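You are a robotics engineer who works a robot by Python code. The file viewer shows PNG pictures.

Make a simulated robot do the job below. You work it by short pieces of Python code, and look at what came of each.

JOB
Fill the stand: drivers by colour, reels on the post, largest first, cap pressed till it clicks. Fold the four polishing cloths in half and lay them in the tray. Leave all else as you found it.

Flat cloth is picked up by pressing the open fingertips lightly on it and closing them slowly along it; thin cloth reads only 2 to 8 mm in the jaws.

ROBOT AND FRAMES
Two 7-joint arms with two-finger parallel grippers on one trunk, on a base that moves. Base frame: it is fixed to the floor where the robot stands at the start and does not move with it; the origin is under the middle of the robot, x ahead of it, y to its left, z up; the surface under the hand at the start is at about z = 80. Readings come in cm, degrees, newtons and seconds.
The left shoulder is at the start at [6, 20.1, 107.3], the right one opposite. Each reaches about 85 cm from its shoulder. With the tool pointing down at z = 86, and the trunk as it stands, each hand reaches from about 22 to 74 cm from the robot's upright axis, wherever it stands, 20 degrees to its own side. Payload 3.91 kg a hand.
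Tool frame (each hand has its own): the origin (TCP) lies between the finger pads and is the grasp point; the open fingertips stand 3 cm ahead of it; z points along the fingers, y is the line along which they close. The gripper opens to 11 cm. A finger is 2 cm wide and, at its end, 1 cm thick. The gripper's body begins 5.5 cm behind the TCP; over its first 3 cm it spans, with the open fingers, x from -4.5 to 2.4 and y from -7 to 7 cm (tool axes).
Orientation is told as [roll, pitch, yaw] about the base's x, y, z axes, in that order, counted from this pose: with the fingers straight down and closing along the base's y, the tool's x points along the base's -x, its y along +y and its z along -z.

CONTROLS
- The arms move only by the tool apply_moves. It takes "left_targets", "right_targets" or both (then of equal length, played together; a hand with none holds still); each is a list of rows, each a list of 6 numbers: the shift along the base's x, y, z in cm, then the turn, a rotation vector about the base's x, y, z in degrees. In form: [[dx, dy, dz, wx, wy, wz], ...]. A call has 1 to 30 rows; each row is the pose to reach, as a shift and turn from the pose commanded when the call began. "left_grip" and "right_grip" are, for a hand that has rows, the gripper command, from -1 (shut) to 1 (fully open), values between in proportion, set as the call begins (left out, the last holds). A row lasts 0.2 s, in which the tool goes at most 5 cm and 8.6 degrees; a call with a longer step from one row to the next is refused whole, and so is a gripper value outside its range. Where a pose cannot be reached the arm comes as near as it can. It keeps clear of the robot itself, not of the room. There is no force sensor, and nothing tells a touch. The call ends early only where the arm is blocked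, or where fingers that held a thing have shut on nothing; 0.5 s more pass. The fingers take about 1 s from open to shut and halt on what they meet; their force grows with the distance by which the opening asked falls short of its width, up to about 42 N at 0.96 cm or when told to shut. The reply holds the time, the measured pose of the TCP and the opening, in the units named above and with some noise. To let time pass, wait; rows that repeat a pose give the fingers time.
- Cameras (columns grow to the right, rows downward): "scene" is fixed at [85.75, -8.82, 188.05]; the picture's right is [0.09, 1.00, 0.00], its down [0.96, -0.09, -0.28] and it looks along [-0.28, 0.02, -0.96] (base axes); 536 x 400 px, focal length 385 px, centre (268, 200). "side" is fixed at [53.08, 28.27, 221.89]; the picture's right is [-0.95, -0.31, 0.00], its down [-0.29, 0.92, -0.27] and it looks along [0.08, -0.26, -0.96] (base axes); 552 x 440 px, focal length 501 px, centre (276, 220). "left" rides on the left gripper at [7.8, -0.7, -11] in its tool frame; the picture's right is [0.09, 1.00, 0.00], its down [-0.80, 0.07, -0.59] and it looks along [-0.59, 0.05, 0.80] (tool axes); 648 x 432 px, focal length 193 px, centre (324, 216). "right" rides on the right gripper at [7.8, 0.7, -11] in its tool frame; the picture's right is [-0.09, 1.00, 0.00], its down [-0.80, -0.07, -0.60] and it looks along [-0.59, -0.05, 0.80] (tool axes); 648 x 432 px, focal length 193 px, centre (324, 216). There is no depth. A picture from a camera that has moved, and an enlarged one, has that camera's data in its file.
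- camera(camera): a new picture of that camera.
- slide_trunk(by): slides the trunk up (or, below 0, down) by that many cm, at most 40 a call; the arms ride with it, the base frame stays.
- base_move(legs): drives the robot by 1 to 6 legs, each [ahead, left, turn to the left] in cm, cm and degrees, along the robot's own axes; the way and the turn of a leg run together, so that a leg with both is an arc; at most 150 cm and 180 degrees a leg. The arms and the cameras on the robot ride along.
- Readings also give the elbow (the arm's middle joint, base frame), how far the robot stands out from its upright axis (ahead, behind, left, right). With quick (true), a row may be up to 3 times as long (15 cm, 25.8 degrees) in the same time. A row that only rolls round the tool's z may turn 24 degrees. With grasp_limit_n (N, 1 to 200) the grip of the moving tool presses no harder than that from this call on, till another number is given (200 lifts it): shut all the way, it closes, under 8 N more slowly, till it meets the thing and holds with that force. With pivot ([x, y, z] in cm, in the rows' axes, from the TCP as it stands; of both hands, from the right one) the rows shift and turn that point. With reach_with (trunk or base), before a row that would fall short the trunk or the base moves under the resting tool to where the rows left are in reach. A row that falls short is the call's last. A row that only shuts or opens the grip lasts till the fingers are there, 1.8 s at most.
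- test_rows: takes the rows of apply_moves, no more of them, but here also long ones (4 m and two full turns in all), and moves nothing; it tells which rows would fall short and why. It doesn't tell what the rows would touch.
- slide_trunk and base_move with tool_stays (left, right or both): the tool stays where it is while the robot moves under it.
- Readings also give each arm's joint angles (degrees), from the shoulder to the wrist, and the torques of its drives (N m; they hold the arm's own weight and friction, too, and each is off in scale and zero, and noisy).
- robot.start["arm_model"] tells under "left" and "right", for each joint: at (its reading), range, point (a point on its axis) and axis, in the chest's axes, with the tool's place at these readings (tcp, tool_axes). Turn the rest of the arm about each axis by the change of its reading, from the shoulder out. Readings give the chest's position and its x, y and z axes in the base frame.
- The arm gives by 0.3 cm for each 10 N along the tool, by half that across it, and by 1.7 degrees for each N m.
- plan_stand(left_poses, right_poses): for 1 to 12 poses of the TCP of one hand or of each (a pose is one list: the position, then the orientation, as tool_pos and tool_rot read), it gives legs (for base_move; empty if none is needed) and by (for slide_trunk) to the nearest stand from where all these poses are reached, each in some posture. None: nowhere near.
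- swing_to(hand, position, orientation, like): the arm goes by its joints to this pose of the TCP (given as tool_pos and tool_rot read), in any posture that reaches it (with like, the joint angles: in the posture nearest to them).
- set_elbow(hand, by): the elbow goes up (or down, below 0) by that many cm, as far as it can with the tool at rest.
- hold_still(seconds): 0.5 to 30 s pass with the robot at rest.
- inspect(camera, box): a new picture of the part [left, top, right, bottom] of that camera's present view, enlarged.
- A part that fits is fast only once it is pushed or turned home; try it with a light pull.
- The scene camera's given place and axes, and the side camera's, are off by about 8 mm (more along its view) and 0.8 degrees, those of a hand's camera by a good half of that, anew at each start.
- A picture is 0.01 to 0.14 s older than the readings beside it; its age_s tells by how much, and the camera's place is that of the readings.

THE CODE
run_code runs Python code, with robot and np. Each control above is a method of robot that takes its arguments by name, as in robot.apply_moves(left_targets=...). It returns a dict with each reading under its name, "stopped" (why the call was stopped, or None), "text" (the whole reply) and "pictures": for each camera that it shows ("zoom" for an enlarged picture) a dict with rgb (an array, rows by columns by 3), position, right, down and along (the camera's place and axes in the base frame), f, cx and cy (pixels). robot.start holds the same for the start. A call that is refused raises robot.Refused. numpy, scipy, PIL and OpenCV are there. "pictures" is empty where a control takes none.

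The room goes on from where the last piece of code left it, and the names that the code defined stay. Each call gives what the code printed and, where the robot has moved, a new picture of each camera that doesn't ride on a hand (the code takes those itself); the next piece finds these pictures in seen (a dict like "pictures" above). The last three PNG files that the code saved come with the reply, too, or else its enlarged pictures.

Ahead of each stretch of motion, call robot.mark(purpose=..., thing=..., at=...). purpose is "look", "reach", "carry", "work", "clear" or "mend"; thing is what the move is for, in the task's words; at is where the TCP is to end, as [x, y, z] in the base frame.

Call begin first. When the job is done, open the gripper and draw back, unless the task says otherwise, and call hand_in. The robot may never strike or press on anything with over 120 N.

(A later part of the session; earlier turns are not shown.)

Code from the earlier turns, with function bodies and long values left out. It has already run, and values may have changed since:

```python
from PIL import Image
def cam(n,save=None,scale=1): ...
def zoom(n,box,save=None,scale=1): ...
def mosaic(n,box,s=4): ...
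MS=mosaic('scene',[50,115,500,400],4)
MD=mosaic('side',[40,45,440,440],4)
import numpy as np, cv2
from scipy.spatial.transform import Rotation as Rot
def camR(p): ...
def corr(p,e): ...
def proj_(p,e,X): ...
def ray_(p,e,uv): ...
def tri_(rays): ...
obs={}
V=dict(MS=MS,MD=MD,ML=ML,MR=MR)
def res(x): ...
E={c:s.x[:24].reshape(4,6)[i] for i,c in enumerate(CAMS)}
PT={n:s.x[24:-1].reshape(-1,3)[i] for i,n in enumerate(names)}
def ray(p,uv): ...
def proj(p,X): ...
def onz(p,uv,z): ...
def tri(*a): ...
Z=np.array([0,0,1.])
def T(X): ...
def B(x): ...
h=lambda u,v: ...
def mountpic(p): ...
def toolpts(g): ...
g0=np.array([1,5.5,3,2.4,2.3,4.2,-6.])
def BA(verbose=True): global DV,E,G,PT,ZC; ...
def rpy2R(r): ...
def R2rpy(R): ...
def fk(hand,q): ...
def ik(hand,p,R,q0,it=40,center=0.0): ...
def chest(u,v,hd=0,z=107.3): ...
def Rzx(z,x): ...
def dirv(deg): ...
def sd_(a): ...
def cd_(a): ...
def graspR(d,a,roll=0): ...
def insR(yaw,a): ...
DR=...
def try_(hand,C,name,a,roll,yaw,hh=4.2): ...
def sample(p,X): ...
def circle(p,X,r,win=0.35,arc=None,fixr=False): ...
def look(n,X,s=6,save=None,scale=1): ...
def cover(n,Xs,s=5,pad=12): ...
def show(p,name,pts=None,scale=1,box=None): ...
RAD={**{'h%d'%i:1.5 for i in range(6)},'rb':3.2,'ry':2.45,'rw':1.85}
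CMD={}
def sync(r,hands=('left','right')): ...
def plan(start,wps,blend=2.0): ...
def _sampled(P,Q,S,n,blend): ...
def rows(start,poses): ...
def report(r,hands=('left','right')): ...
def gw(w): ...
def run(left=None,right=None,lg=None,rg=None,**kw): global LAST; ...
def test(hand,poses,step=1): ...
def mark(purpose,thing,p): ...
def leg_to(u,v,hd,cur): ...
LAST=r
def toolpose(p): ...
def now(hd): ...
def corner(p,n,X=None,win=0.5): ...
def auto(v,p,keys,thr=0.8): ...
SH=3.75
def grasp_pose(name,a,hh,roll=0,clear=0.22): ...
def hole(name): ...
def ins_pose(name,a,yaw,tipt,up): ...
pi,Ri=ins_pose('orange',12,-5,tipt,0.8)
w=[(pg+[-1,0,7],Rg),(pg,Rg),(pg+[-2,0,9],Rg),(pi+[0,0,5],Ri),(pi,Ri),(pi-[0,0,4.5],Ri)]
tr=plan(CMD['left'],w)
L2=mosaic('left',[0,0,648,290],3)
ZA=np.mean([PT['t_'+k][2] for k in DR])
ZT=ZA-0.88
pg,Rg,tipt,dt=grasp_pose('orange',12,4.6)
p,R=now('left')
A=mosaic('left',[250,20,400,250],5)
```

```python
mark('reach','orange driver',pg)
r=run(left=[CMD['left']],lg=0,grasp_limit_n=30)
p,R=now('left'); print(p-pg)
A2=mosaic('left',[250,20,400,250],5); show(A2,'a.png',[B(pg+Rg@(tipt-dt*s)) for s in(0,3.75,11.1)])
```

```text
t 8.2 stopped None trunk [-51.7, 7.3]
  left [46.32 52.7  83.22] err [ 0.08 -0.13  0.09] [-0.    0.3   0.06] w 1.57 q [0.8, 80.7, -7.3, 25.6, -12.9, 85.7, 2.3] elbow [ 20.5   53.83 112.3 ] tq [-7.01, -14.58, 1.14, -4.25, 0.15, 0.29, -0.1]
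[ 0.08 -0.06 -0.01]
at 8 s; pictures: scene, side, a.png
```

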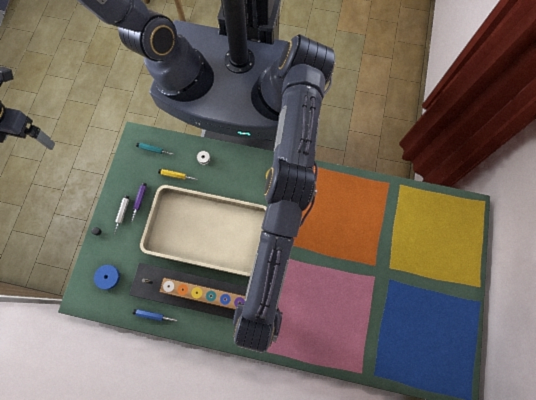

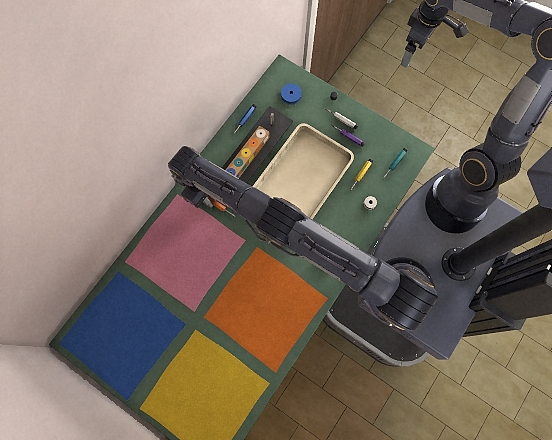

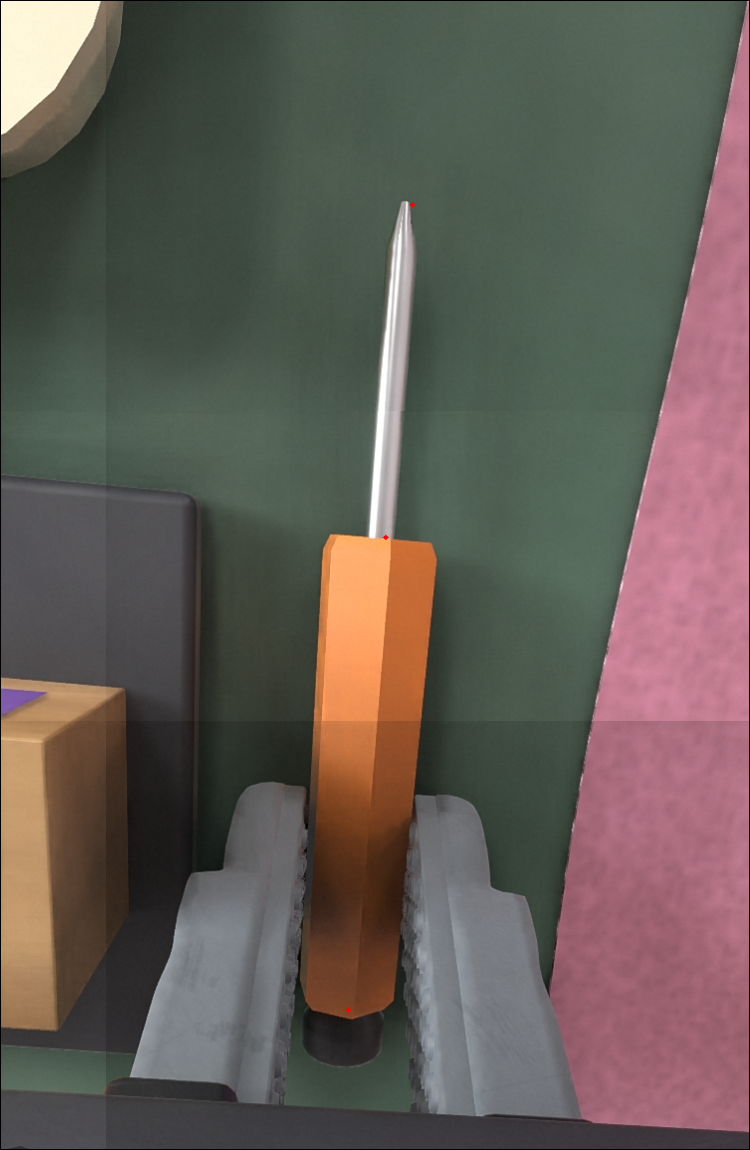

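```python
def intool(hd,X):
    p,R=now(hd); return R.T@(np.array(X)-p)
tipt=intool('left',T(onz(A2,(405,201),ZA))); print(tipt)
def along(tr,pt): return np.array([p+R@pt for p,R in tr])
def slerp(Ra,Rb,f): return Rot.from_rotvec(f*Rot.from_matrix(Rb@Ra.T).as_rotvec()).as_matrix()@Ra
pi,Ri=ins_pose('orange',12,-5,tipt,0.7)
tr=plan(CMD['left'],[(pg+[-0.6,0,5],Rg,3),(pg+[-2.5,-4,12],slerp(Rg,Ri,0.3)),(pi+[0,0,2.5],Ri),(pi,Ri,1.5)])
print(along(tr,tipt)); print(along(tr,np.array([8.7,0,-12.2]))[:,2])
mark('carry','orange driver',pi)
r=run(left=tr)
p,R=now('left'); print(p-pi,p+R@tipt-hole('orange'))
HB=B(hole('orange'))
A3=cover('left',[HB,HB+[0,0,5]],6,30); show(A3,'a.png',[HB,B(p+R@tipt)])
A4=look('scene',HB); show(A4,'b.png',[HB,B(p+R@tipt)],2)
A5=look('side',HB); show(A5,'c.png',[HB,B(p+R@tipt)],2)
```

```text
[ 8.26 -0.01  4.32]
[[37.17 52.76 81.36]
 [36.92 52.73 83.42]
 [36.64 52.31 85.5 ]
 [36.53 51.36 86.66]
 [36.6  50.23 87.58]
 [36.89 48.93 88.29]
 [37.51 47.2  88.26]
 [38.4  45.13 87.74]
 [39.39 43.04 87.34]
 [40.45 40.94 87.09]
 [41.57 38.83 87.01]
 [42.72 36.71 87.1 ]
 [43.87 34.59 87.36]
 [44.84 32.77 87.51]
 [45.27 31.95 86.83]
 [45.29 31.91 85.82]
 [45.29 31.91 85.44]]
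[ 97.61  99.68 101.89 103.18 103.98 104.26 103.5  101.97 100.29  98.52  96.71  94.89  93.1   91.41  89.88  88.82  88.45]
t 12.5 stopped None trunk [-51.7, 7.3]
  left [42.84 32.03 94.51] err [ 0.05 -0.1   0.09] [-0.03  0.2   0.25] w 1.57 q [-66.8, 91.0, -63.9, 102.9, 18.9, -37.9, 45.1] elbow [  0.42  22.15 117.4 ] tq [-3.4, -10.76, -8.36, -0.98, 0.68, -0.88, 0.0]
[ 0.04 -0.   -0.01] [ 0.02 -0.01  0.69]
at 13 s; pictures: scene, side, a.png, b.png, c.png
```

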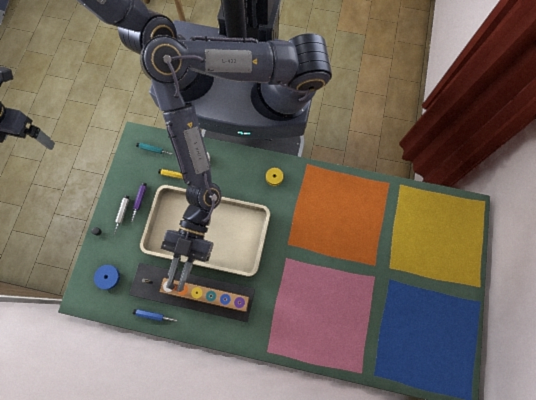

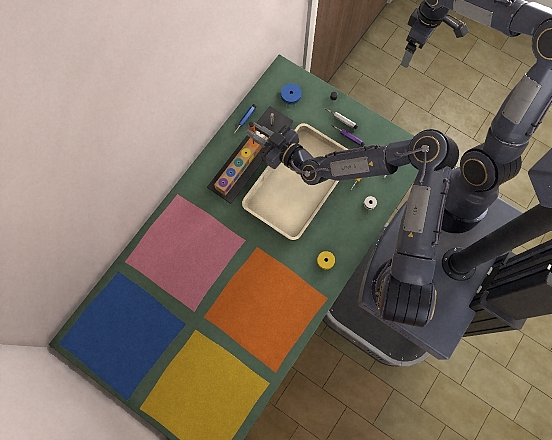

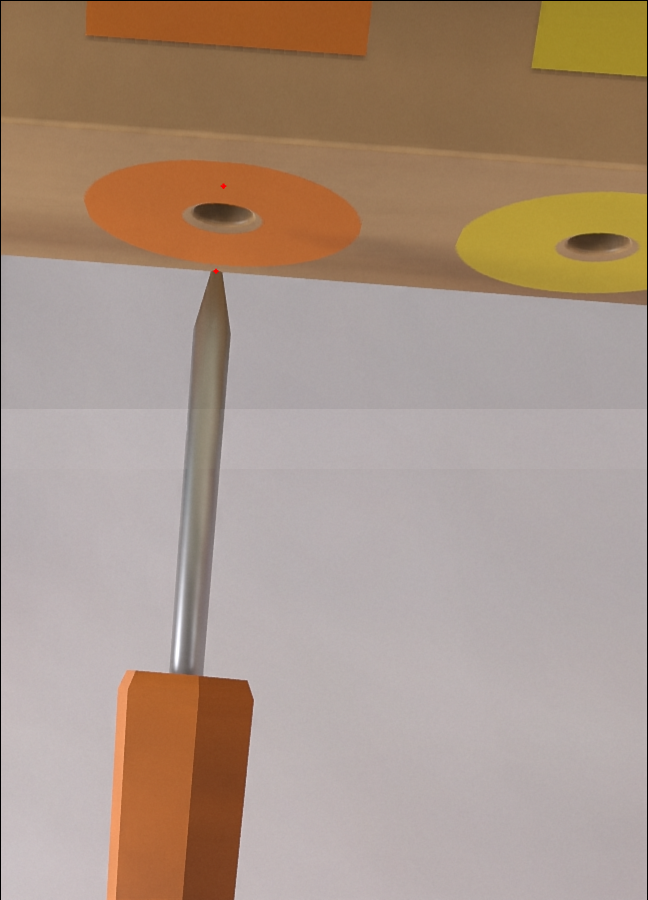

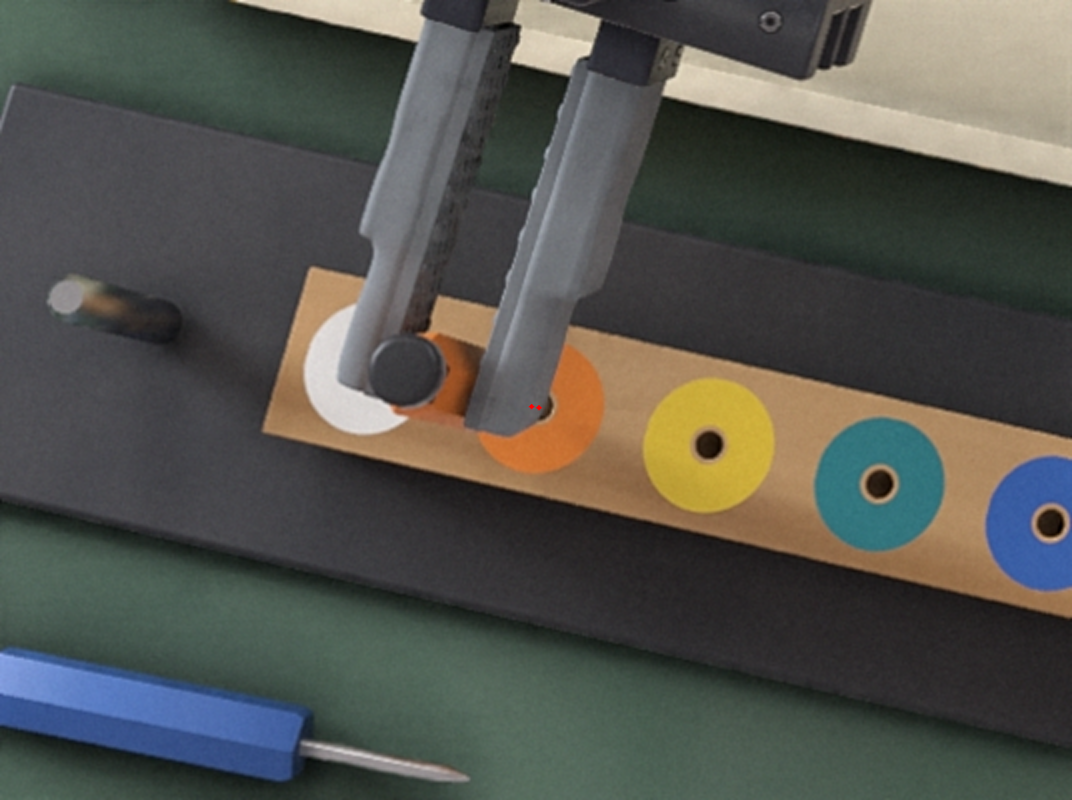

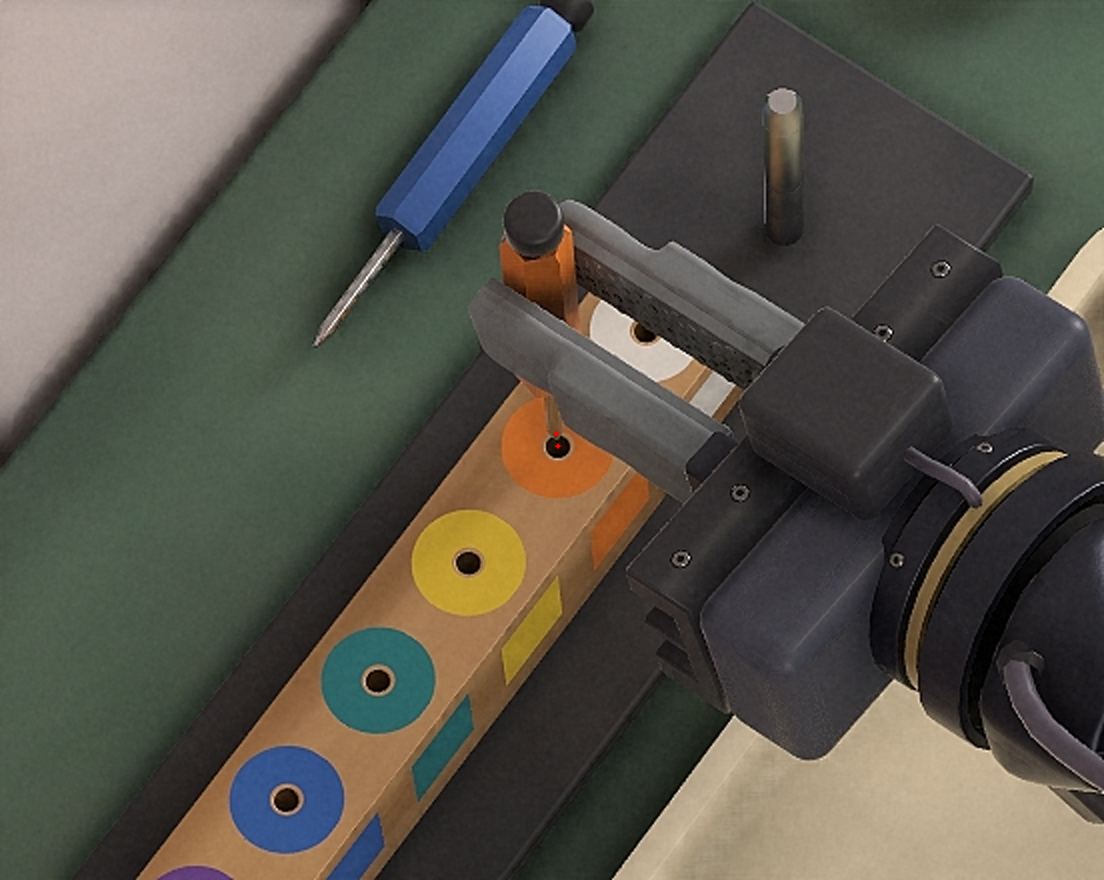

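```python
L3=mosaic('left',[200,0,648,140],5)
def auto2(v,p,keys,shift,thr=0.8):
    V[v]=p; o=obs.setdefault(v,{})
    for n in keys:
        X=onz(p,proj(p,PT[n])[0]+shift,PT[n][2]); X,r,q=circle(p,X,RAD[n],0.5)
        print(n,(T(X)-T(PT[n]))[:2],round(r,3),round(q,2),end='; ')
        if q>=thr: o[n]=tuple(proj(p,X)[0])
auto2('L3',L3,['h0','h1','h2','h3','h4','h5'],np.array([0,26]),0.5)
BA()
show(L3,'a.png',[PT[k] for k in PT if k[0] in 'hp'])
A5=look('side',HB); show(A5,'c.png',None,8,[250,185,310,245])
```

```text
h0 [ 0.9  -0.24] 1.485 1.0; h1 [ 0.89 -0.03] 1.478 1.0; h2 [0.88 0.17] 1.477 1.0; h3 [0.87 0.36] 1.469 1.0; h4 [0.86 0.54] 1.467 1.0; h5 [0.86 0.72] 1.466 1.0; cost 36.29729487611685 
E [[ 0.55 -0.06  0.39  0.34 -0.04 -0.65]
 [ 0.44  0.06 -0.21  0.3   0.09 -0.1 ]
 [ 0.27  0.24  0.05  0.07 -0.17  0.4 ]
 [-0.49 -0.35  0.27  0.45 -0.32 -0.52]] 
sd [[0.15 0.19 0.11 0.1  0.08 0.05]
 [0.27 0.25 0.16 0.1  0.11 0.05]
 [0.01 0.03 0.05 0.08 0.05 0.04]
 [0.01 0.03 0.05 0.08 0.05 0.05]] 
g [ 0.96  5.58  2.98  2.32  2.52  4.59 -6.43] zc 79.96890346391132 0.06450298822030137 
dv {'ML': array([ 0.02,  0.02, -0.01, -0.03, -0.01,  0.03]), 'MR': array([ 0.  , -0.02,  0.03,  0.04,  0.01,  0.03]), 'L1': array([ 0.01,  0.03, -0.03, -0.01, -0.01,  0.01]), 'R1': array([ 0.  , -0.01,  0.03,  0.  ,  0.  , -0.03]), 'L2': array([-0.01,  0.01, -0.03,  0.01,  0.  ,  0.01]), 'L3': array([-0.03, -0.03, -0.02,  0.02,  0.01,  0.04])}
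left [-0.46  0.84  0.48 -0.12 -0.12 -0.27 -0.32 -0.7   0.19 -0.05  0.15  0.33 -0.01  0.1  -0.08 -0.38]
right [-0.61 -0.44  0.65  0.52  0.65  0.03 -1.33  0.08 -0.1   0.12 -0.04  0.33  0.12  0.13  0.14 -0.58]
MS rms 0.33 worst TNR 1.4
MD rms 0.32 worst t_yellow 1.3
ML rms 0.28 worst t_white 0.7
MR rms 0.3 worst TNR 0.8
L1 rms 0.36 worst t_yellow 1.3
R1 rms 0.2 worst t_yellow 0.6
L2 rms 0.06 worst t_blue 0.1
L3 rms 0.1 worst h0 0.2
cap [34.95  2.85 81.71] [0.07 0.11 0.21]
h0 [45.23 28.1  84.9 ] [0.05 0.04 0.05]
h1 [45.23 31.9  84.9 ] [0.05 0.03 0.05]
h2 [45.23 35.71 84.9 ] [0.05 0.03 0.05]
h3 [45.23 39.51 84.9 ] [0.05 0.03 0.05]
h4 [45.23 43.31 84.89] [0.05 0.04 0.05]
h5 [45.23 47.11 84.89] [0.05 0.04 0.05]
post [45.2  22.17 87.7 ] [0.06 0.09 0.2 ]
rb [46.42  9.97 81.69] [0.06 0.06 0.09]
rw [ 6.86 26.51 81.65] [0.05 0.04 0.06]
ry [ 8.16 48.48 81.67] [0.05 0.05 0.07]
t_blue [53.2  31.73 80.8 ] [0.06 0.05 0.06]
t_orange [37.31 52.76 80.79] [0.06 0.04 0.06]
t_purple [30.24 11.79 80.79] [0.05 0.04 0.06]
t_teal [ 7.65 17.65 80.8 ] [0.05 0.04 0.06]
t_white [35.09  8.11 80.79] [0.05 0.05 0.06]
t_yellow [13.81 26.64 80.79] [0.05 0.04 0.06]
at 13 s; pictures: c.png
```

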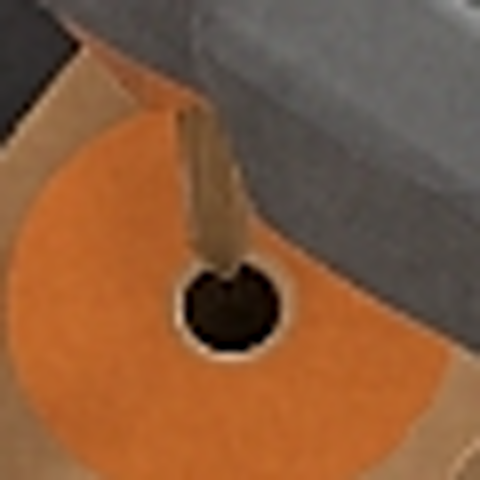

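```python
g0[1]=5.58; BA(False); print(ZC,T(PT['h1']),E['left'])
ZA=np.mean([PT['t_'+k][2] for k in DR]); ZT=ZA-0.85; print(ZA,ZT)
for k in DR: DR[k]=(DR[k][0],T(PT['t_'+k])[:2],DR[k][2])
def rayd(p,uv,dv): return ray_(p,E[p['name']]+dv,uv)
print(proj(A5,PT['h1']))
X=tri_([rayd(A3,(216,271),DV['L3']),ray(A5,(278.5,219.4))]); print(T(X)-hole('orange'))
m=mountpic(A2); c_,d_=ray(m,(405,201))
Xg=T(onz(A2,(405,201),ZA)); pp,RR=toolpose(A2); tipt=RR.T@(Xg-pp); print(tipt)
p,R=now('left'); print(p+R@tipt-hole('orange'), R@dt)
```

```text
79.98134714244749 [45.21 31.9  84.91] [ 0.27  0.23  0.02  0.07 -0.17  0.4 ]
80.80543080667267 79.95543080667268
[[279.07 223.04]]
[ 0.01 -0.01  0.42]
[ 8.35 -0.01  4.18]
[-0.07  0.    0.46] [-0. -0. -1.]
at 13 s; pictures: none, as the robot has not moved
```

```python
CMD['left']=now('left'); p,R=CMD['left']
pe=p+[0.03,0,-4.05]
mark('carry','orange driver',pe)
r=run(left=plan(CMD['left'],[(p+[0.03,0,-1.2],R,0.6),(pe,R,1.2)],1.2))
p,R=now('left'); print(p-pe)
A3=cover('left',[HB,HB+[0,0,5]],5,40); show(A3,'a.png',[HB,B(p+R@(tipt-dt*3.75))])
```

```text
t 14.2 stopped None trunk [-51.7, 7.3]
  left [42.87 32.03 90.42] err [ 0.   -0.1   0.06] [ 0.06  0.05 -0.11] w 1.57 q [-65.3, 97.5, -62.4, 100.4, 24.0, -39.8, 45.5] elbow [  1.16  21.44 113.6 ] tq [-4.45, -11.08, -8.22, -0.07, 0.7, -0.68, -0.12]
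[-0.02 -0.01 -0.02]
at 14 s; pictures: scene, side, a.png
```

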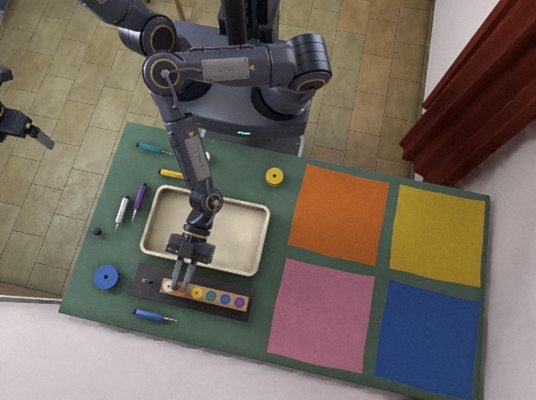

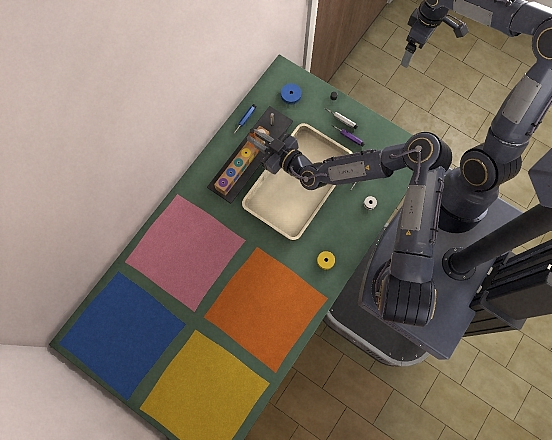

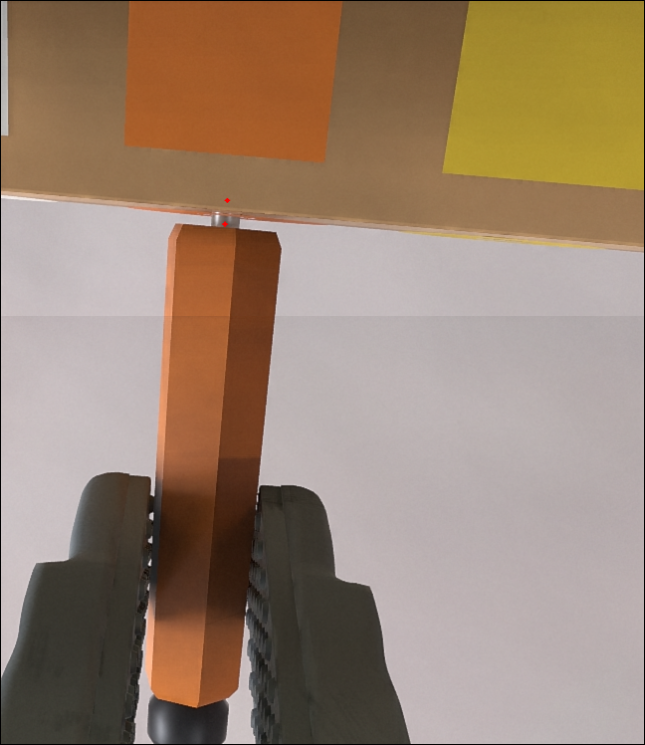

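```python
p,R=CMD['left']
mark('clear','orange driver',p-[0,0,0.1])
r=run(left=[(p-[0,0,0.12],R)]*3,lg=3.2)
def yawR(deg): return Rot.from_euler('z',deg,degrees=True).as_matrix()
def tiltR(xaz,tilt):
    "tool x at azimuth xaz, fingers leaning by tilt toward tool x's azimuth"
    return graspR(dirv(xaz),tilt)
CH=(np.array([-19.0,31.5,107.3]),np.eye(3))
def simq(hand,tr,q=None,every=3):
    q=np.array(LAST[hand+'_joint angles']) if q is None else q
    for i,(p,R) in enumerate(tr):
        q,e=ik(hand,CH[1].T@(p-CH[0]),CH[1].T@R,q)
        if i%every==0 or i==len(tr)-1: print(i,p.round(0),q.round(0),round(e,1),(CH[1]@fk(hand,q)[2][3]+CH[0]).round(0))
    return q
CMD['right']=now('right')
pg,Rg,tipt,dt=grasp_pose('purple',30,4.3); print(pg,tipt)
p0=CMD['right'][0]; pre=pg+[-1.5,0,6]
trR=plan(CMD['right'],[((p0+pre)/2+[2,0,2],tiltR(270,12)),(pre,Rg)])
q=simq('right',trR)
pi,Ri=ins_pose('purple',30,40,tipt,0.7)
tr2=plan((pre,Rg),[(pg,Rg),(pg+[0,0,8],Rg),(pi+[0,0,4],Ri),(pi,Ri),(pi-[0,0,4.4],Ri)])
simq('right',tr2,q)
test('right',trR+tr2,2)
```

```text
t 15.2 stopped None trunk [-51.7, 7.3]
  left [42.82 32.01 90.35] err [-0.04 -0.12  0.11] [ 0.12  0.05 -0.02] w 3.16 q [-65.3, 97.6, -62.4, 100.4, 24.0, -39.8, 45.4] elbow [  1.06  21.41 113.6 ] tq [-3.98, -10.77, -8.41, -0.01, 0.75, -0.73, -0.03]
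[20.74 11.7  83.27] [6.97 0.   6.87]
0 [ 20. -10. 105.] [ 24.  10.   1.  96. -20.  67. -18.] 0.0 [ -8.  -2. 138.]
3 [ 20.  -8. 103.] [ 22.  12.   4. 100. -26.  65. -31.] 0.0 [ -7.  -2. 138.]
6 [ 21.  -5. 102.] [ 19.  14.   7. 104. -32.  64. -44.] 0.0 [ -6.  -2. 137.]
9 [ 21.  -2. 100.] [ 17.  16.  11. 107. -38.  61. -57.] 0.0 [ -5.  -2. 137.]
12 [21.  1. 99.] [ 15.  17.  14. 113. -45.  57. -69.] 0.0 [ -3.  -2. 137.]
15 [21.  4. 96.] [ 13.  18.  15. 122. -59.  46. -73.] 0.0 [ -3.  -2. 137.]
18 [20.  7. 94.] [ 11.  19.  15. 131. -79.  36. -73.] 0.0 [ -2.  -1. 137.]
21 [20. 10. 91.] [  10.   24.   13.  138. -108.   30.  -65.] 0.0 [  0.  -1. 136.]
24 [19. 12. 89.] [  14.   28.   15.  140. -129.   30.  -61.] 0.0 [  2.  -2. 134.]
0 [20. 12. 88.] [  15.   31.   16.  140. -133.   32.  -59.] 0.0 [  4.  -3. 133.]
3 [21. 12. 90.] [  11.   28.   13.  137. -124.   27.  -65.] 0.0 [  2.  -2. 134.]
6 [24. 17. 92.] [  3.  27.  12. 128. -87.  20. -77.] 0.0 [  2.   0. 135.]
9 [28. 22. 94.] [  4.  32.  19. 118. -64.  19. -76.] 0.0 [  5.   0. 134.]
12 [31. 27. 95.] [  3.  38.  22. 110. -52.  16. -64.] 0.0 [  8.   1. 132.]
15 [35. 33. 96.] [ -2.  43.  19. 102. -43.  10. -47.] 0.0 [ 10.   4. 131.]
18 [38. 38. 97.] [-12.  48.  11.  96. -32.   0. -31.] 0.0 [ 11.   9. 130.]
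21 [42. 44. 99.] [-24.  55.   2.  87. -15.  -8. -17.] 0.0 [ 12.  15. 130.]
24 [43. 46. 92.] [-25.  66.  -1.  83. -10. -17. -13.] 0.0 [ 15.  19. 125.]
25 [43. 46. 91.] [-24.  67.  -1.  82. -10. -18. -13.] 0.0 [ 15.  19. 124.]
51 26 right hand would fall short: row 20, 21, 22, 23, 24, 25, 26 (row 20: the arm would meet the other arm; short by 1.7 cm and 6.0 degrees; the last pose is in reach with the trunk moved by -20.0 cm; with reach_with the robot looks for a place from which the rows are in reach)
at 15 s; pictures: scene, side
```

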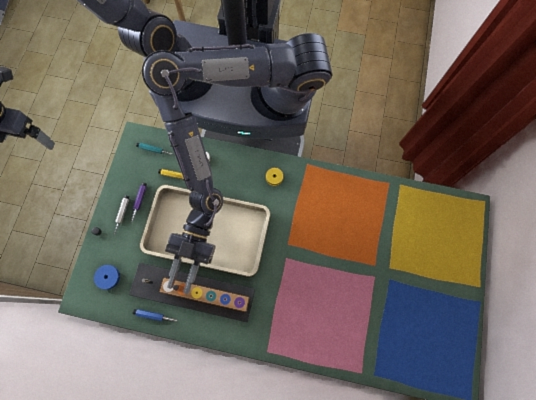

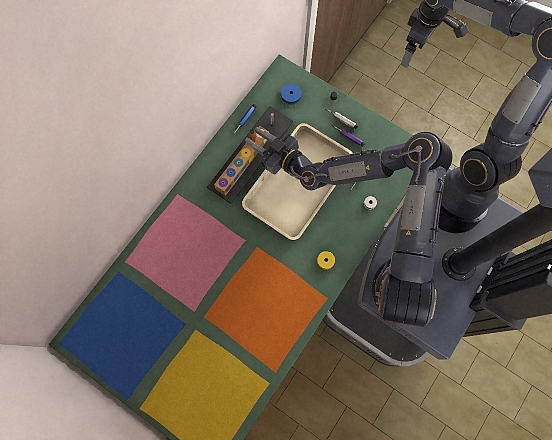

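```python
p,R=CMD['left']
PARK=np.array([20,64,100.])
trL=plan(CMD['left'],[(p+[-3,0,2],R,2.0),(p+[-8,4,7],slerp(R,tiltR(180,0),0.15)),(PARK,tiltR(180,0))])
print(len(trL),len(trR))
rr=robot.test_rows(left_targets=rows(CMD['left'],trL+[trL[-1]]*(len(trR)-len(trL))),right_targets=rows(CMD['right'],trR)); print(rr['text'])
if 'every row' in rr['text']:
    mark('reach','purple driver',pg)
    r=run(left=trL,right=trR,rg=2.8)
    p,R=now('right'); print(p-CMD['right'][0],np.degrees(Rot.from_matrix(R@CMD['right'][1].T).as_rotvec()))
    R2=mosaic('right',[0,0,648,290],3)
    show(R2,'a.png',[PT[k] for k in PT if k[0] in 'hrtc' and proj(R2,PT[k])[0,1]<900]+[B(pg+Rg@(tipt-dt*s)) for s in(3.75,11.1)])
    look('side',HB,save='b.png')
```

```text
14 25
every row is in reach
t 21.3 stopped None trunk [-51.7, 7.3]
  left [ 19.97  63.91 100.06] err [-0.03 -0.09  0.06] [-0.2  -0.2   0.15] w 3.16 q [-10.1, 12.6, -25.8, 110.1, -16.9, 54.2, -5.3] elbow [ -5.58  61.61 138.8 ] tq [-2.92, -3.91, 2.51, -3.26, -0.01, 0.02, 0.02]
  right [19.05 11.84 89.29] err [-0.19  0.14  0.02] [-0.    0.1  -0.15] w 2.75 q [12.2, 27.6, 14.9, 141.5, -129.7, 31.0, -59.6] elbow [  2.34  -2.13 134.3 ] tq [-2.26, -9.41, 1.89, -1.54, -0.3, 0.26, 0.07]
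[-0.13  0.14  0.07] [-0.04  0.03 -0.11]
at 21 s; pictures: scene, side, a.png, b.png
```

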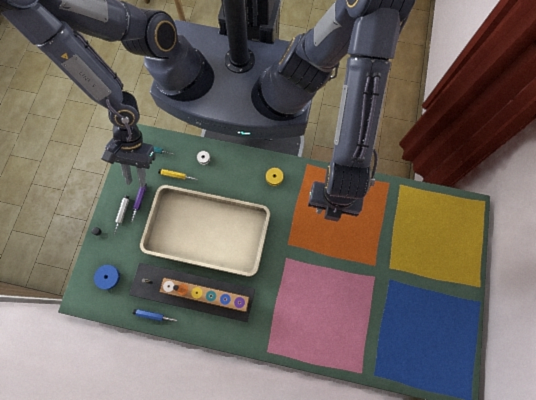

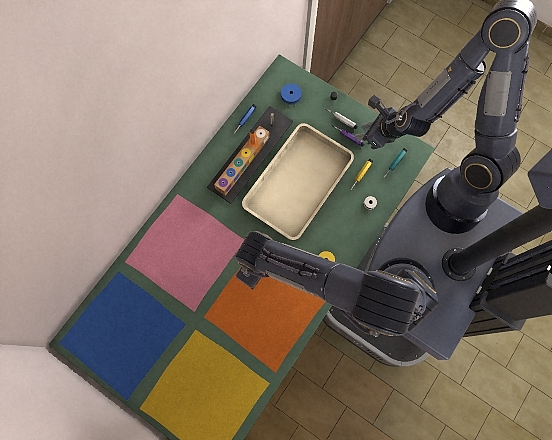

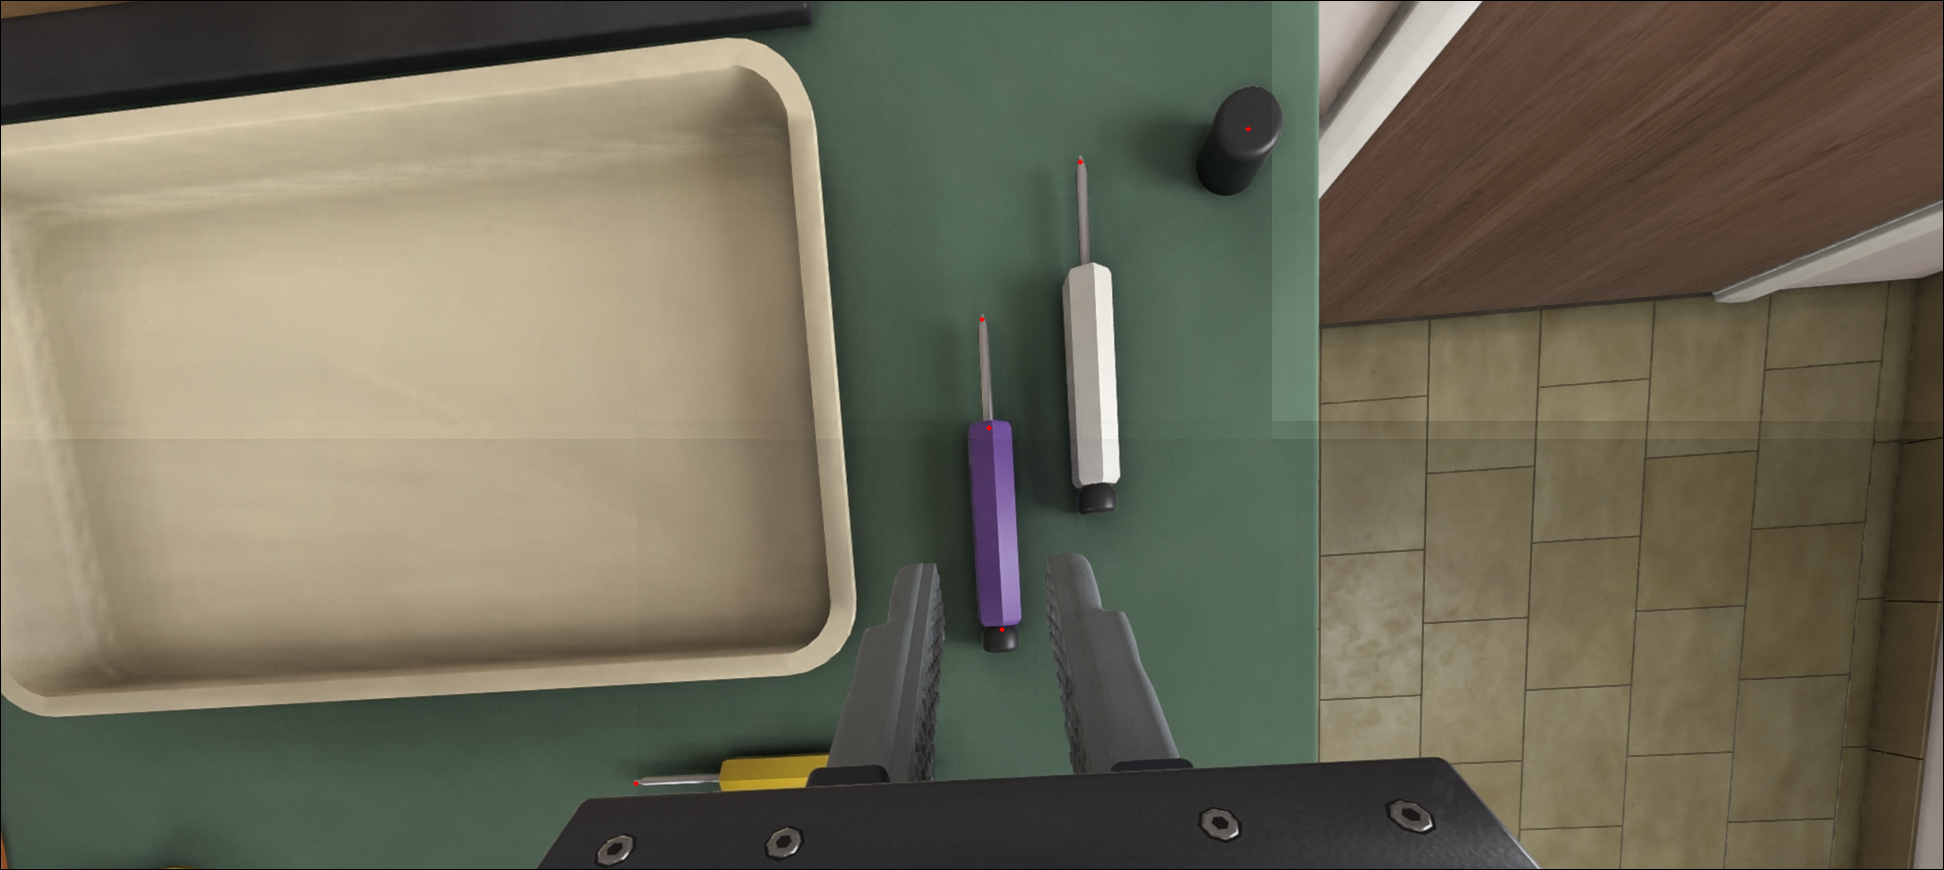

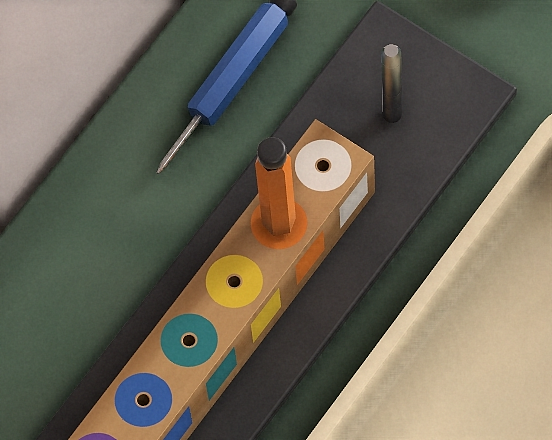

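```python
V['R2']=R2; obs['R2']=dict(t_purple=(982,314.5),t_white=(1080,155),t_yellow=(635,783))
L4=mosaic('left',[0,0,648,290],3); auto('L4',L4,['h2','h3','h4','h5','O3','O4','P1','P2'],0.9)
BA()
ZA=np.mean([PT['t_'+k][2] for k in DR]); ZT=ZA-0.85; print(ZA,ZT)
for k in DR: DR[k]=(DR[k][0],T(PT['t_'+k])[:2],DR[k][2])
pg,Rg,tipt,dt=grasp_pose('purple',30,4.3,clear=0.15); print(pg)
def descend_grab(hd,thing,pg,Rg,force=30,via=2.0):
    CMD[hd]=now(hd)
    mark('reach',thing,pg)
    d=CMD[hd][0]-pg; d=d/np.linalg.norm(d)
    run(**{hd:plan(CMD[hd],[(pg+d*via,Rg,2.5),(pg,Rg,1.5)],1.3)})
    p,R=now(hd); print('off',p-pg)
    r=run(**{hd:[CMD[hd]],hd[0]+'g':0},grasp_limit_n=force)
    p,R=now(hd); print('off',p-pg)
descend_grab('right','purple driver',pg,Rg)
A2=mosaic('right',[260,60,400,260],6); show(A2,'a.png',[B(pg+Rg@(tipt-dt*s)) for s in(0,3.75,11.1)]); print(proj(A2,B(pg+Rg@tipt)))
```

```text
h2 [-0.12 -0.01] 0.36; h3 [-0.09 -0.11] 0.33; h4 [0.07 0.1 ] 0.28; h5 [-0.03  0.02] 0.3; O3 [0.01 0.02] 1.0; O4 [ 0.02 -0.  ] 1.0; P1 [ 0.37 -0.48] 0.61; P2 [-0.08  0.02] 0.97; 
cost 38.698280907675965 
E [[ 0.56 -0.08  0.37  0.33 -0.04 -0.68]
 [ 0.48  0.07 -0.24  0.3   0.07 -0.12]
 [ 0.27  0.23  0.04  0.05 -0.16  0.39]
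 [-0.49 -0.36  0.27  0.42 -0.33 -0.51]] 
sd [[0.15 0.18 0.1  0.1  0.07 0.05]
 [0.27 0.25 0.15 0.1  0.1  0.05]
 [0.01 0.03 0.05 0.08 0.05 0.04]
 [0.01 0.03 0.05 0.07 0.05 0.04]] 
g [ 0.96  5.58  2.97  2.3   2.53  4.61 -6.41] zc 79.97977188825959 0.060536781351149496 
dv {'ML': array([ 0.01,  0.02, -0.02, -0.02, -0.01,  0.01]), 'MR': array([-0.  , -0.01,  0.02,  0.04,  0.02,  0.  ]), 'L1': array([ 0.  ,  0.04, -0.04, -0.01, -0.01,  0.  ]), 'R1': array([ 0.  ,  0.01,  0.03,  0.01,  0.01, -0.05]), 'L2': array([-0.  ,  0.02, -0.04,  0.01,  0.  , -0.01]), 'L3': array([-0.02, -0.02, -0.  ,  0.01,  0.01,  0.05]), 'R2': array([-0.01,  0.02,  0.09, -0.04, -0.01,  0.08]), 'L4': array([-0.01, -0.  ,  0.01, -0.  , -0.02,  0.02])}
left [-0.52  0.77  0.41 -0.21  0.04 -0.22 -0.2  -0.68  0.19 -0.13  0.19  0.28 -0.02  0.11 -0.15 -0.35]
right [-0.85 -0.46  0.48  0.46  0.81 -0.19 -1.19 -0.15 -0.08  0.25 -0.05  0.41  0.14  0.09  0.21 -0.68]
MS rms 0.34 worst TNR 1.5
MD rms 0.32 worst t_yellow 1.2
ML rms 0.25 worst O4 0.6
MR rms 0.3 worst TNR 0.8
L1 rms 0.43 worst t_yellow 1.5
R1 rms 0.2 worst t_yellow 0.6
L2 rms 0.06 worst t_blue 0.1
L3 rms 0.11 worst h0 0.2
R2 rms 0.25 worst t_yellow 0.4
L4 rms 0.27 worst P2 0.5
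cap [34.98  2.85 81.73] [0.06 0.11 0.21]
h0 [45.24 28.1  84.92] [0.04 0.03 0.05]
h1 [45.24 31.91 84.92] [0.04 0.03 0.05]
h2 [45.24 35.71 84.92] [0.04 0.03 0.05]
h3 [45.24 39.51 84.91] [0.04 0.03 0.05]
h4 [45.24 43.31 84.91] [0.04 0.03 0.05]
h5 [45.24 47.11 84.91] [0.05 0.03 0.05]
post [45.22 22.18 87.72] [0.05 0.08 0.2 ]
rb [46.44  9.98 81.71] [0.05 0.06 0.09]
rw [ 6.87 26.5  81.67] [0.04 0.04 0.06]
ry [ 8.16 48.47 81.68] [0.04 0.04 0.06]
t_blue [53.21 31.74 80.82] [0.05 0.05 0.06]
t_orange [37.32 52.76 80.81] [0.05 0.04 0.06]
t_purple [30.26 11.79 80.81] [0.04 0.03 0.06]
t_teal [ 7.67 17.65 80.82] [0.04 0.03 0.06]
t_white [35.11  8.12 80.82] [0.04 0.04 0.06]
t_yellow [13.82 26.63 80.8 ] [0.04 0.03 0.06]
80.81441055721584 79.96441055721584
[20.82 11.71 83.21]
t 22.6 stopped None trunk [-51.7, 7.3]
  right [20.82 11.71 83.15] err [-0.    0.   -0.06] [ 0.    0.   -0.15] w 2.75 q [19.5, 43.6, 16.6, 136.6, -143.7, 40.2, -53.2] elbow [  9.01  -4.5  127.6 ] tq [-3.02, -10.76, 2.16, -0.51, -0.34, 0.38, 0.07]
off [ 0.07  0.   -0.02]
t 23.7 stopped None trunk [-51.7, 7.3]
  right [20.78 11.66 83.18] err [-0.04 -0.04 -0.03] [-0.    0.1  -0.15] w 1.57 q [19.5, 43.4, 16.5, 136.6, -143.7, 40.0, -53.2] elbow [  9.01  -4.5  127.7 ] tq [-2.92, -10.66, 1.98, -0.33, -0.21, 0.23, 0.0]
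off [ 0.02 -0.03  0.02]
[[382.36 196.41]]
at 24 s; pictures: scene, side, a.png
```

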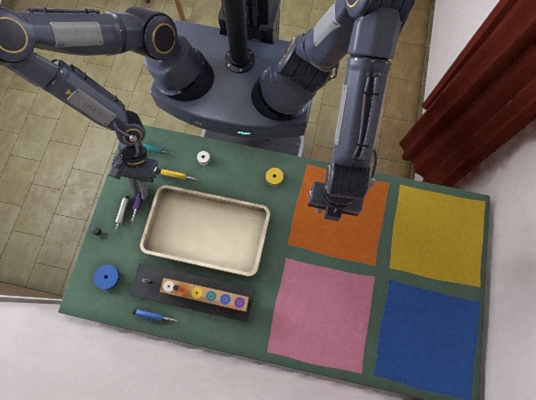

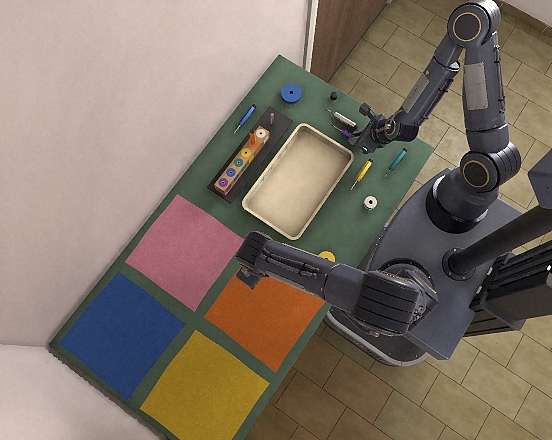

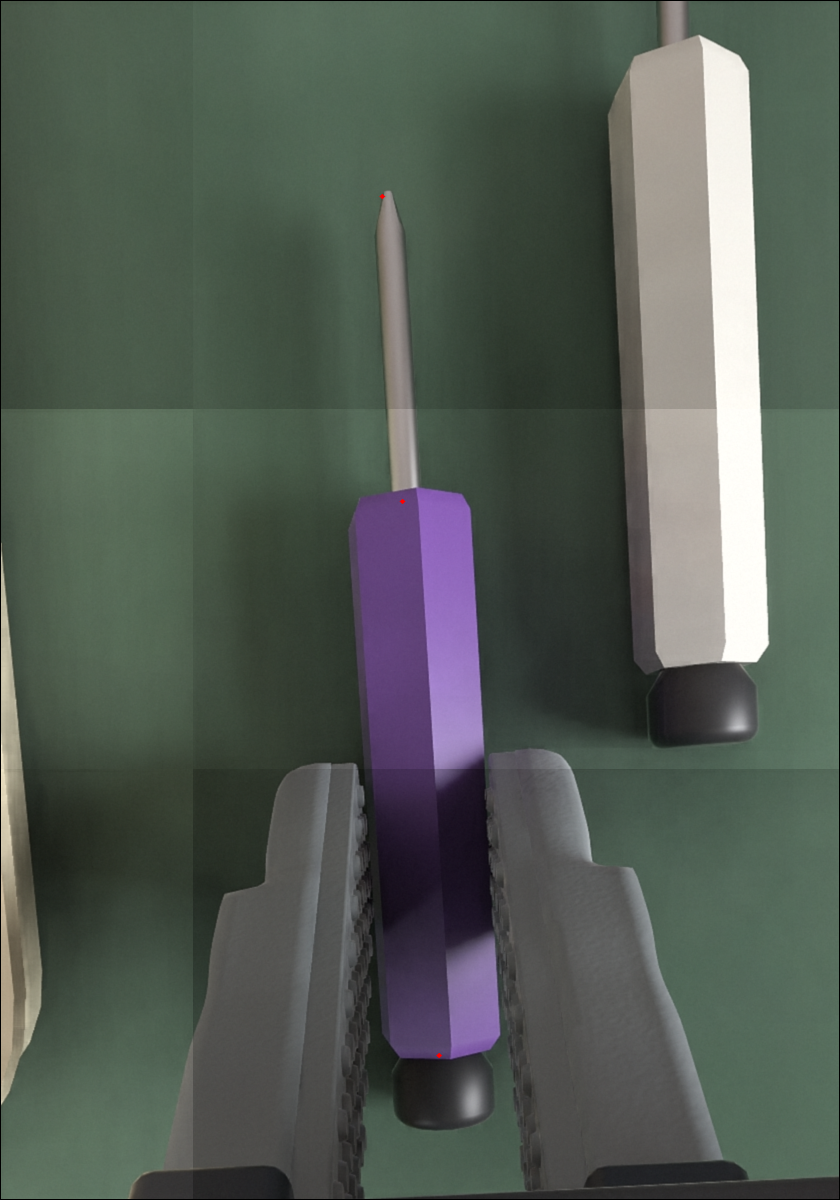

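```python
def boxpts(lo,hi,st=0.7):
    ax=[np.linspace(l,h_,max(2,int(np.ceil((h_-l)/st))+1)) for l,h_ in zip(lo,hi)]
    g=np.stack(np.meshgrid(*ax,indexing='ij'),-1).reshape(-1,3)
    return g[((g==np.array(lo))|(g==np.array(hi))).any(1)]
def cylpts(r,z0,z1,c=(0,0)):
    return np.array([[c[0]+r*np.cos(t),c[1]+r*np.sin(t),z] for t in np.arange(0,6.28,0.25) for z in np.linspace(z0,z1,max(2,int(abs(z1-z0))+1))])
def handpts(w):
    f=np.r_[boxpts((-1,w/2,1),(1,w/2+1,3),.5),boxpts((-1,w/2,-5.5),(1,w/2+1.6,1),.7)]
    return dict(fingers=np.r_[f,f*[1,-1,1]],body=np.r_[boxpts((-2.4,-max(5.8,w/2+1.6),-12),(2.4,max(5.8,w/2+1.6),-5.5)),boxpts((-4.6,-2,-11),(-2.4,2,-5.5))],
        cam=np.r_[boxpts((6.9,-2,-14),(10.5,2,-10.3)),boxpts((3,-1,-15),(7,1,-13))],wrist=np.r_[cylpts(3.8,-12,-17),cylpts(4.8,-17,-25)])
def sbox(P,lo,hi):
    c=(np.array(lo)+hi)/2;h_=(np.array(hi)-lo)/2;q=np.abs(P-c)-h_
    return np.linalg.norm(np.maximum(q,0),axis=1)+np.minimum(q.max(1),0)
def scyl(P,c,r,z0,z1):
    q=np.c_[np.linalg.norm(P[:,:2]-np.array(c[:2]),axis=1)-r,np.abs(P[:,2]-(z0+z1)/2)-(z1-z0)/2]
    return np.linalg.norm(np.maximum(q,0),axis=1)+np.minimum(q.max(1),0)
OB={'table':lambda P:sbox(P,(0,0,70),(58,111.3,79.96)),'wall':lambda P:59.3-P[:,0],'lwall':lambda P:112.8-P[:,1],
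 'tray':lambda P:np.maximum(sbox(P,(18,16.9,79),(38.2,49.8,83)),-sbox(P,(19.2,18.1,80.4),(37,48.6,99))),
 'plate':lambda P:sbox(P,(40.8,17.2,79),(49.7,50.2,80.7)),'block':lambda P:sbox(P,(43.4,26.2,79),(47.1,49.1,84.92)),
 'post':lambda P:scyl(P,(45.22,22.18),0.5,80,87.8),'chest':lambda P:sbox(P,(-40,8,82),(-1.5,55,90.5))}
for k,rr_ in(('rb',3.2),('ry',2.5),('rw',1.8),('cap',1.1)): OB[k]=(lambda c,r_:(lambda P:scyl(P,c,r_,79,81.8)))(T(PT[k]),rr_)
def stood(name): OB[name]=(lambda c:(lambda P:scyl(P,c,0.95,84,93.4)))(hole(name))
def lying(name):
    i,tip,dd=DR[name]; d=dirv(dd); a_=np.r_[tip,ZA]-d*12.2
    def f(P):
        s=np.clip((P-a_)@d,0,12.2); return np.linalg.norm(P-a_-s[:,None]*d,axis=1)-np.where(s>8.5,0.2,0.95)
    OB[name]=f
stood('orange')
for k in('white','teal','yellow','blue'): lying(k)
def clear(tr,w,held=None,start=None,thr=2.0,skip=()):
    parts=handpts(w)
    if held is not None: parts['held']=held
    ps=([start] if start is not None else [])+list(tr); dense=[]
    for i,((p0,Ra),(p1,Rb)) in enumerate(zip(ps[:-1],ps[1:])):
        for f in(0.33,0.67,1): dense.append((i+f,p0+(p1-p0)*f,slerp(Ra,Rb,f)))
    out={}
    for i,p,R in dense:
        for pn,pts in parts.items():
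            P=p+pts@R.T
            for on,f in OB.items():
                if on in skip: continue
                d=f(P).min()
                if d<out.get((pn,on),(thr,0))[0]: out[(pn,on)]=(round(float(d),2),round(i,1))
    print('rows',len(tr),'clear:',out)
def drvpts(tipt,dt):
    e1=np.cross(dt,[0,1,0]);e1/=np.linalg.norm(e1);e2=np.cross(dt,e1)
    return np.array([tipt-dt*s+(0.2*min(1,s*2) if s<3.75 else 0.95)*(np.cos(t)*e1+np.sin(t)*e2) for s in np.arange(0,12.3,0.47) for t in np.arange(0,6.28,0.8)])
tipt=intool('right',T(onz(A2,(388,190),ZA))); print(tipt)
del OB['chest']
pi,Ri=ins_pose('purple',30,40,tipt,0.6)
CMD['right']=now('right')
tr=plan(CMD['right'],[(pg+[0,0,5],Rg,2.5),(pg+[2,5,11],slerp(Rg,Ri,0.15)),(pi+[-3,-1,3],slerp(Rg,Ri,0.93)),(pi+[0,0,1.2],Ri,2.5),(pi,Ri,1.2)],1.6)
clear(tr,1.7,drvpts(tipt,dt),CMD['right']); test('right',tr+[(pi-[0,0,4.3],Ri)])
```

```text
[7.01 0.02 6.83]
rows 24 clear: {('fingers', 'table'): (0.43, 0.3), ('fingers', 'white'): (1.0, 0.3), ('held', 'table'): (0.17, 0.3), ('held', 'white'): (1.82, 0.3), ('held', 'block'): (0.59, 24)}
25 25 every row is in reach
at 24 s; pictures: scene, side
```

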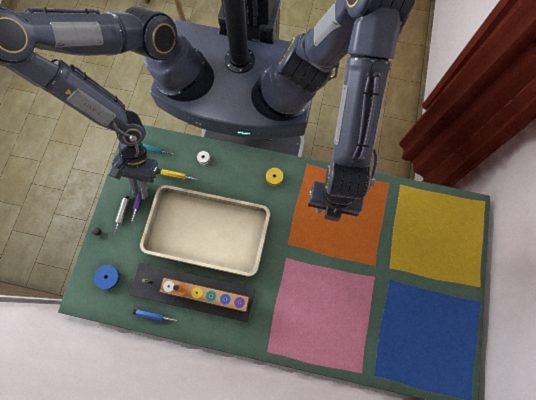

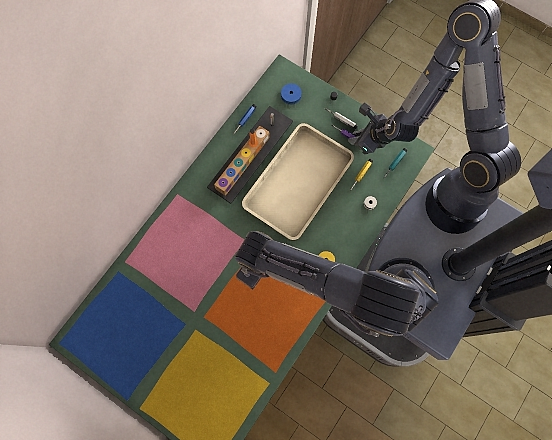

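```python
def views(name,hd,tipt):
    p,R=now(hd); HB=B(hole(name)); tp=B(p+R@tipt); print('tip-hole',p+R@tipt-hole(name))
    ims=[];out={}
    for n in(hd,'left' if hd=='right' else 'right','side','scene'):
        try: q=look(n,HB)
        except Exception as e: print(n,e); continue
        uv=proj(q,[HB,tp]); hw=100 if n==hd else 40; k=400/(2*hw)
        x0,y0=(uv.mean(0)-hw).astype(int)
        im=cv2.warpAffine(q['rgb'],np.array([[k,0,-k*x0+k/2-.5],[0,k,-k*y0+k/2-.5]]),(400,400),flags=cv2.INTER_CUBIC)
        q2=dict(q,rgb=im.copy(),f=q['f']*k,cx=(q['cx']-x0)*k,cy=(q['cy']-y0)*k); out[n]=q2
        uv=proj(q2,[HB,tp]); print(n,'hole',uv[0],'tip',uv[1])
        for (u,v),col in zip(uv,((255,0,0),(0,255,0))): cv2.circle(im,(int(u),int(v)),2,col,-1)
        ims.append(im)
    Image.fromarray(np.hstack(ims)).save('a.png'); return out
mark('carry','purple driver',pi)
r=run(right=tr)
W=views('purple','right',tipt)
R3=mosaic('right',[100,0,648,200],4); auto('R3',R3,['h2','h3','h4','h5'])
```

```text
t 29.2 stopped None trunk [-51.7, 7.3]
  right [43.36 45.63 94.91] err [-0.05  0.08 -0.09] [-0.53  0.08  0.05] w 1.57 q [-28.3, 61.6, -3.0, 84.1, -9.9, -14.4, -10.0] elbow [ 13.3   18.95 127.2 ] tq [-5.24, -17.32, 1.81, -5.24, -0.04, -0.96, 0.01]
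tip-hole [ 0.01 -0.    0.56]
right hole [199.74 153.33] tip [204.   247.61]
left hole [220.74 169.25] tip [188.55 235.19]
side hole [206.78 215.14] tip [200.43 194.44]
scene hole [206.08 202.66] tip [201.11 201.87]
h2 [0.21 0.01] 0.39; h3 [0.21 0.07] 1.0; h4 [0.2  0.13] 1.0; h5 [0.19 0.19] 1.0;
at 29 s; pictures: scene, side, a.png
```

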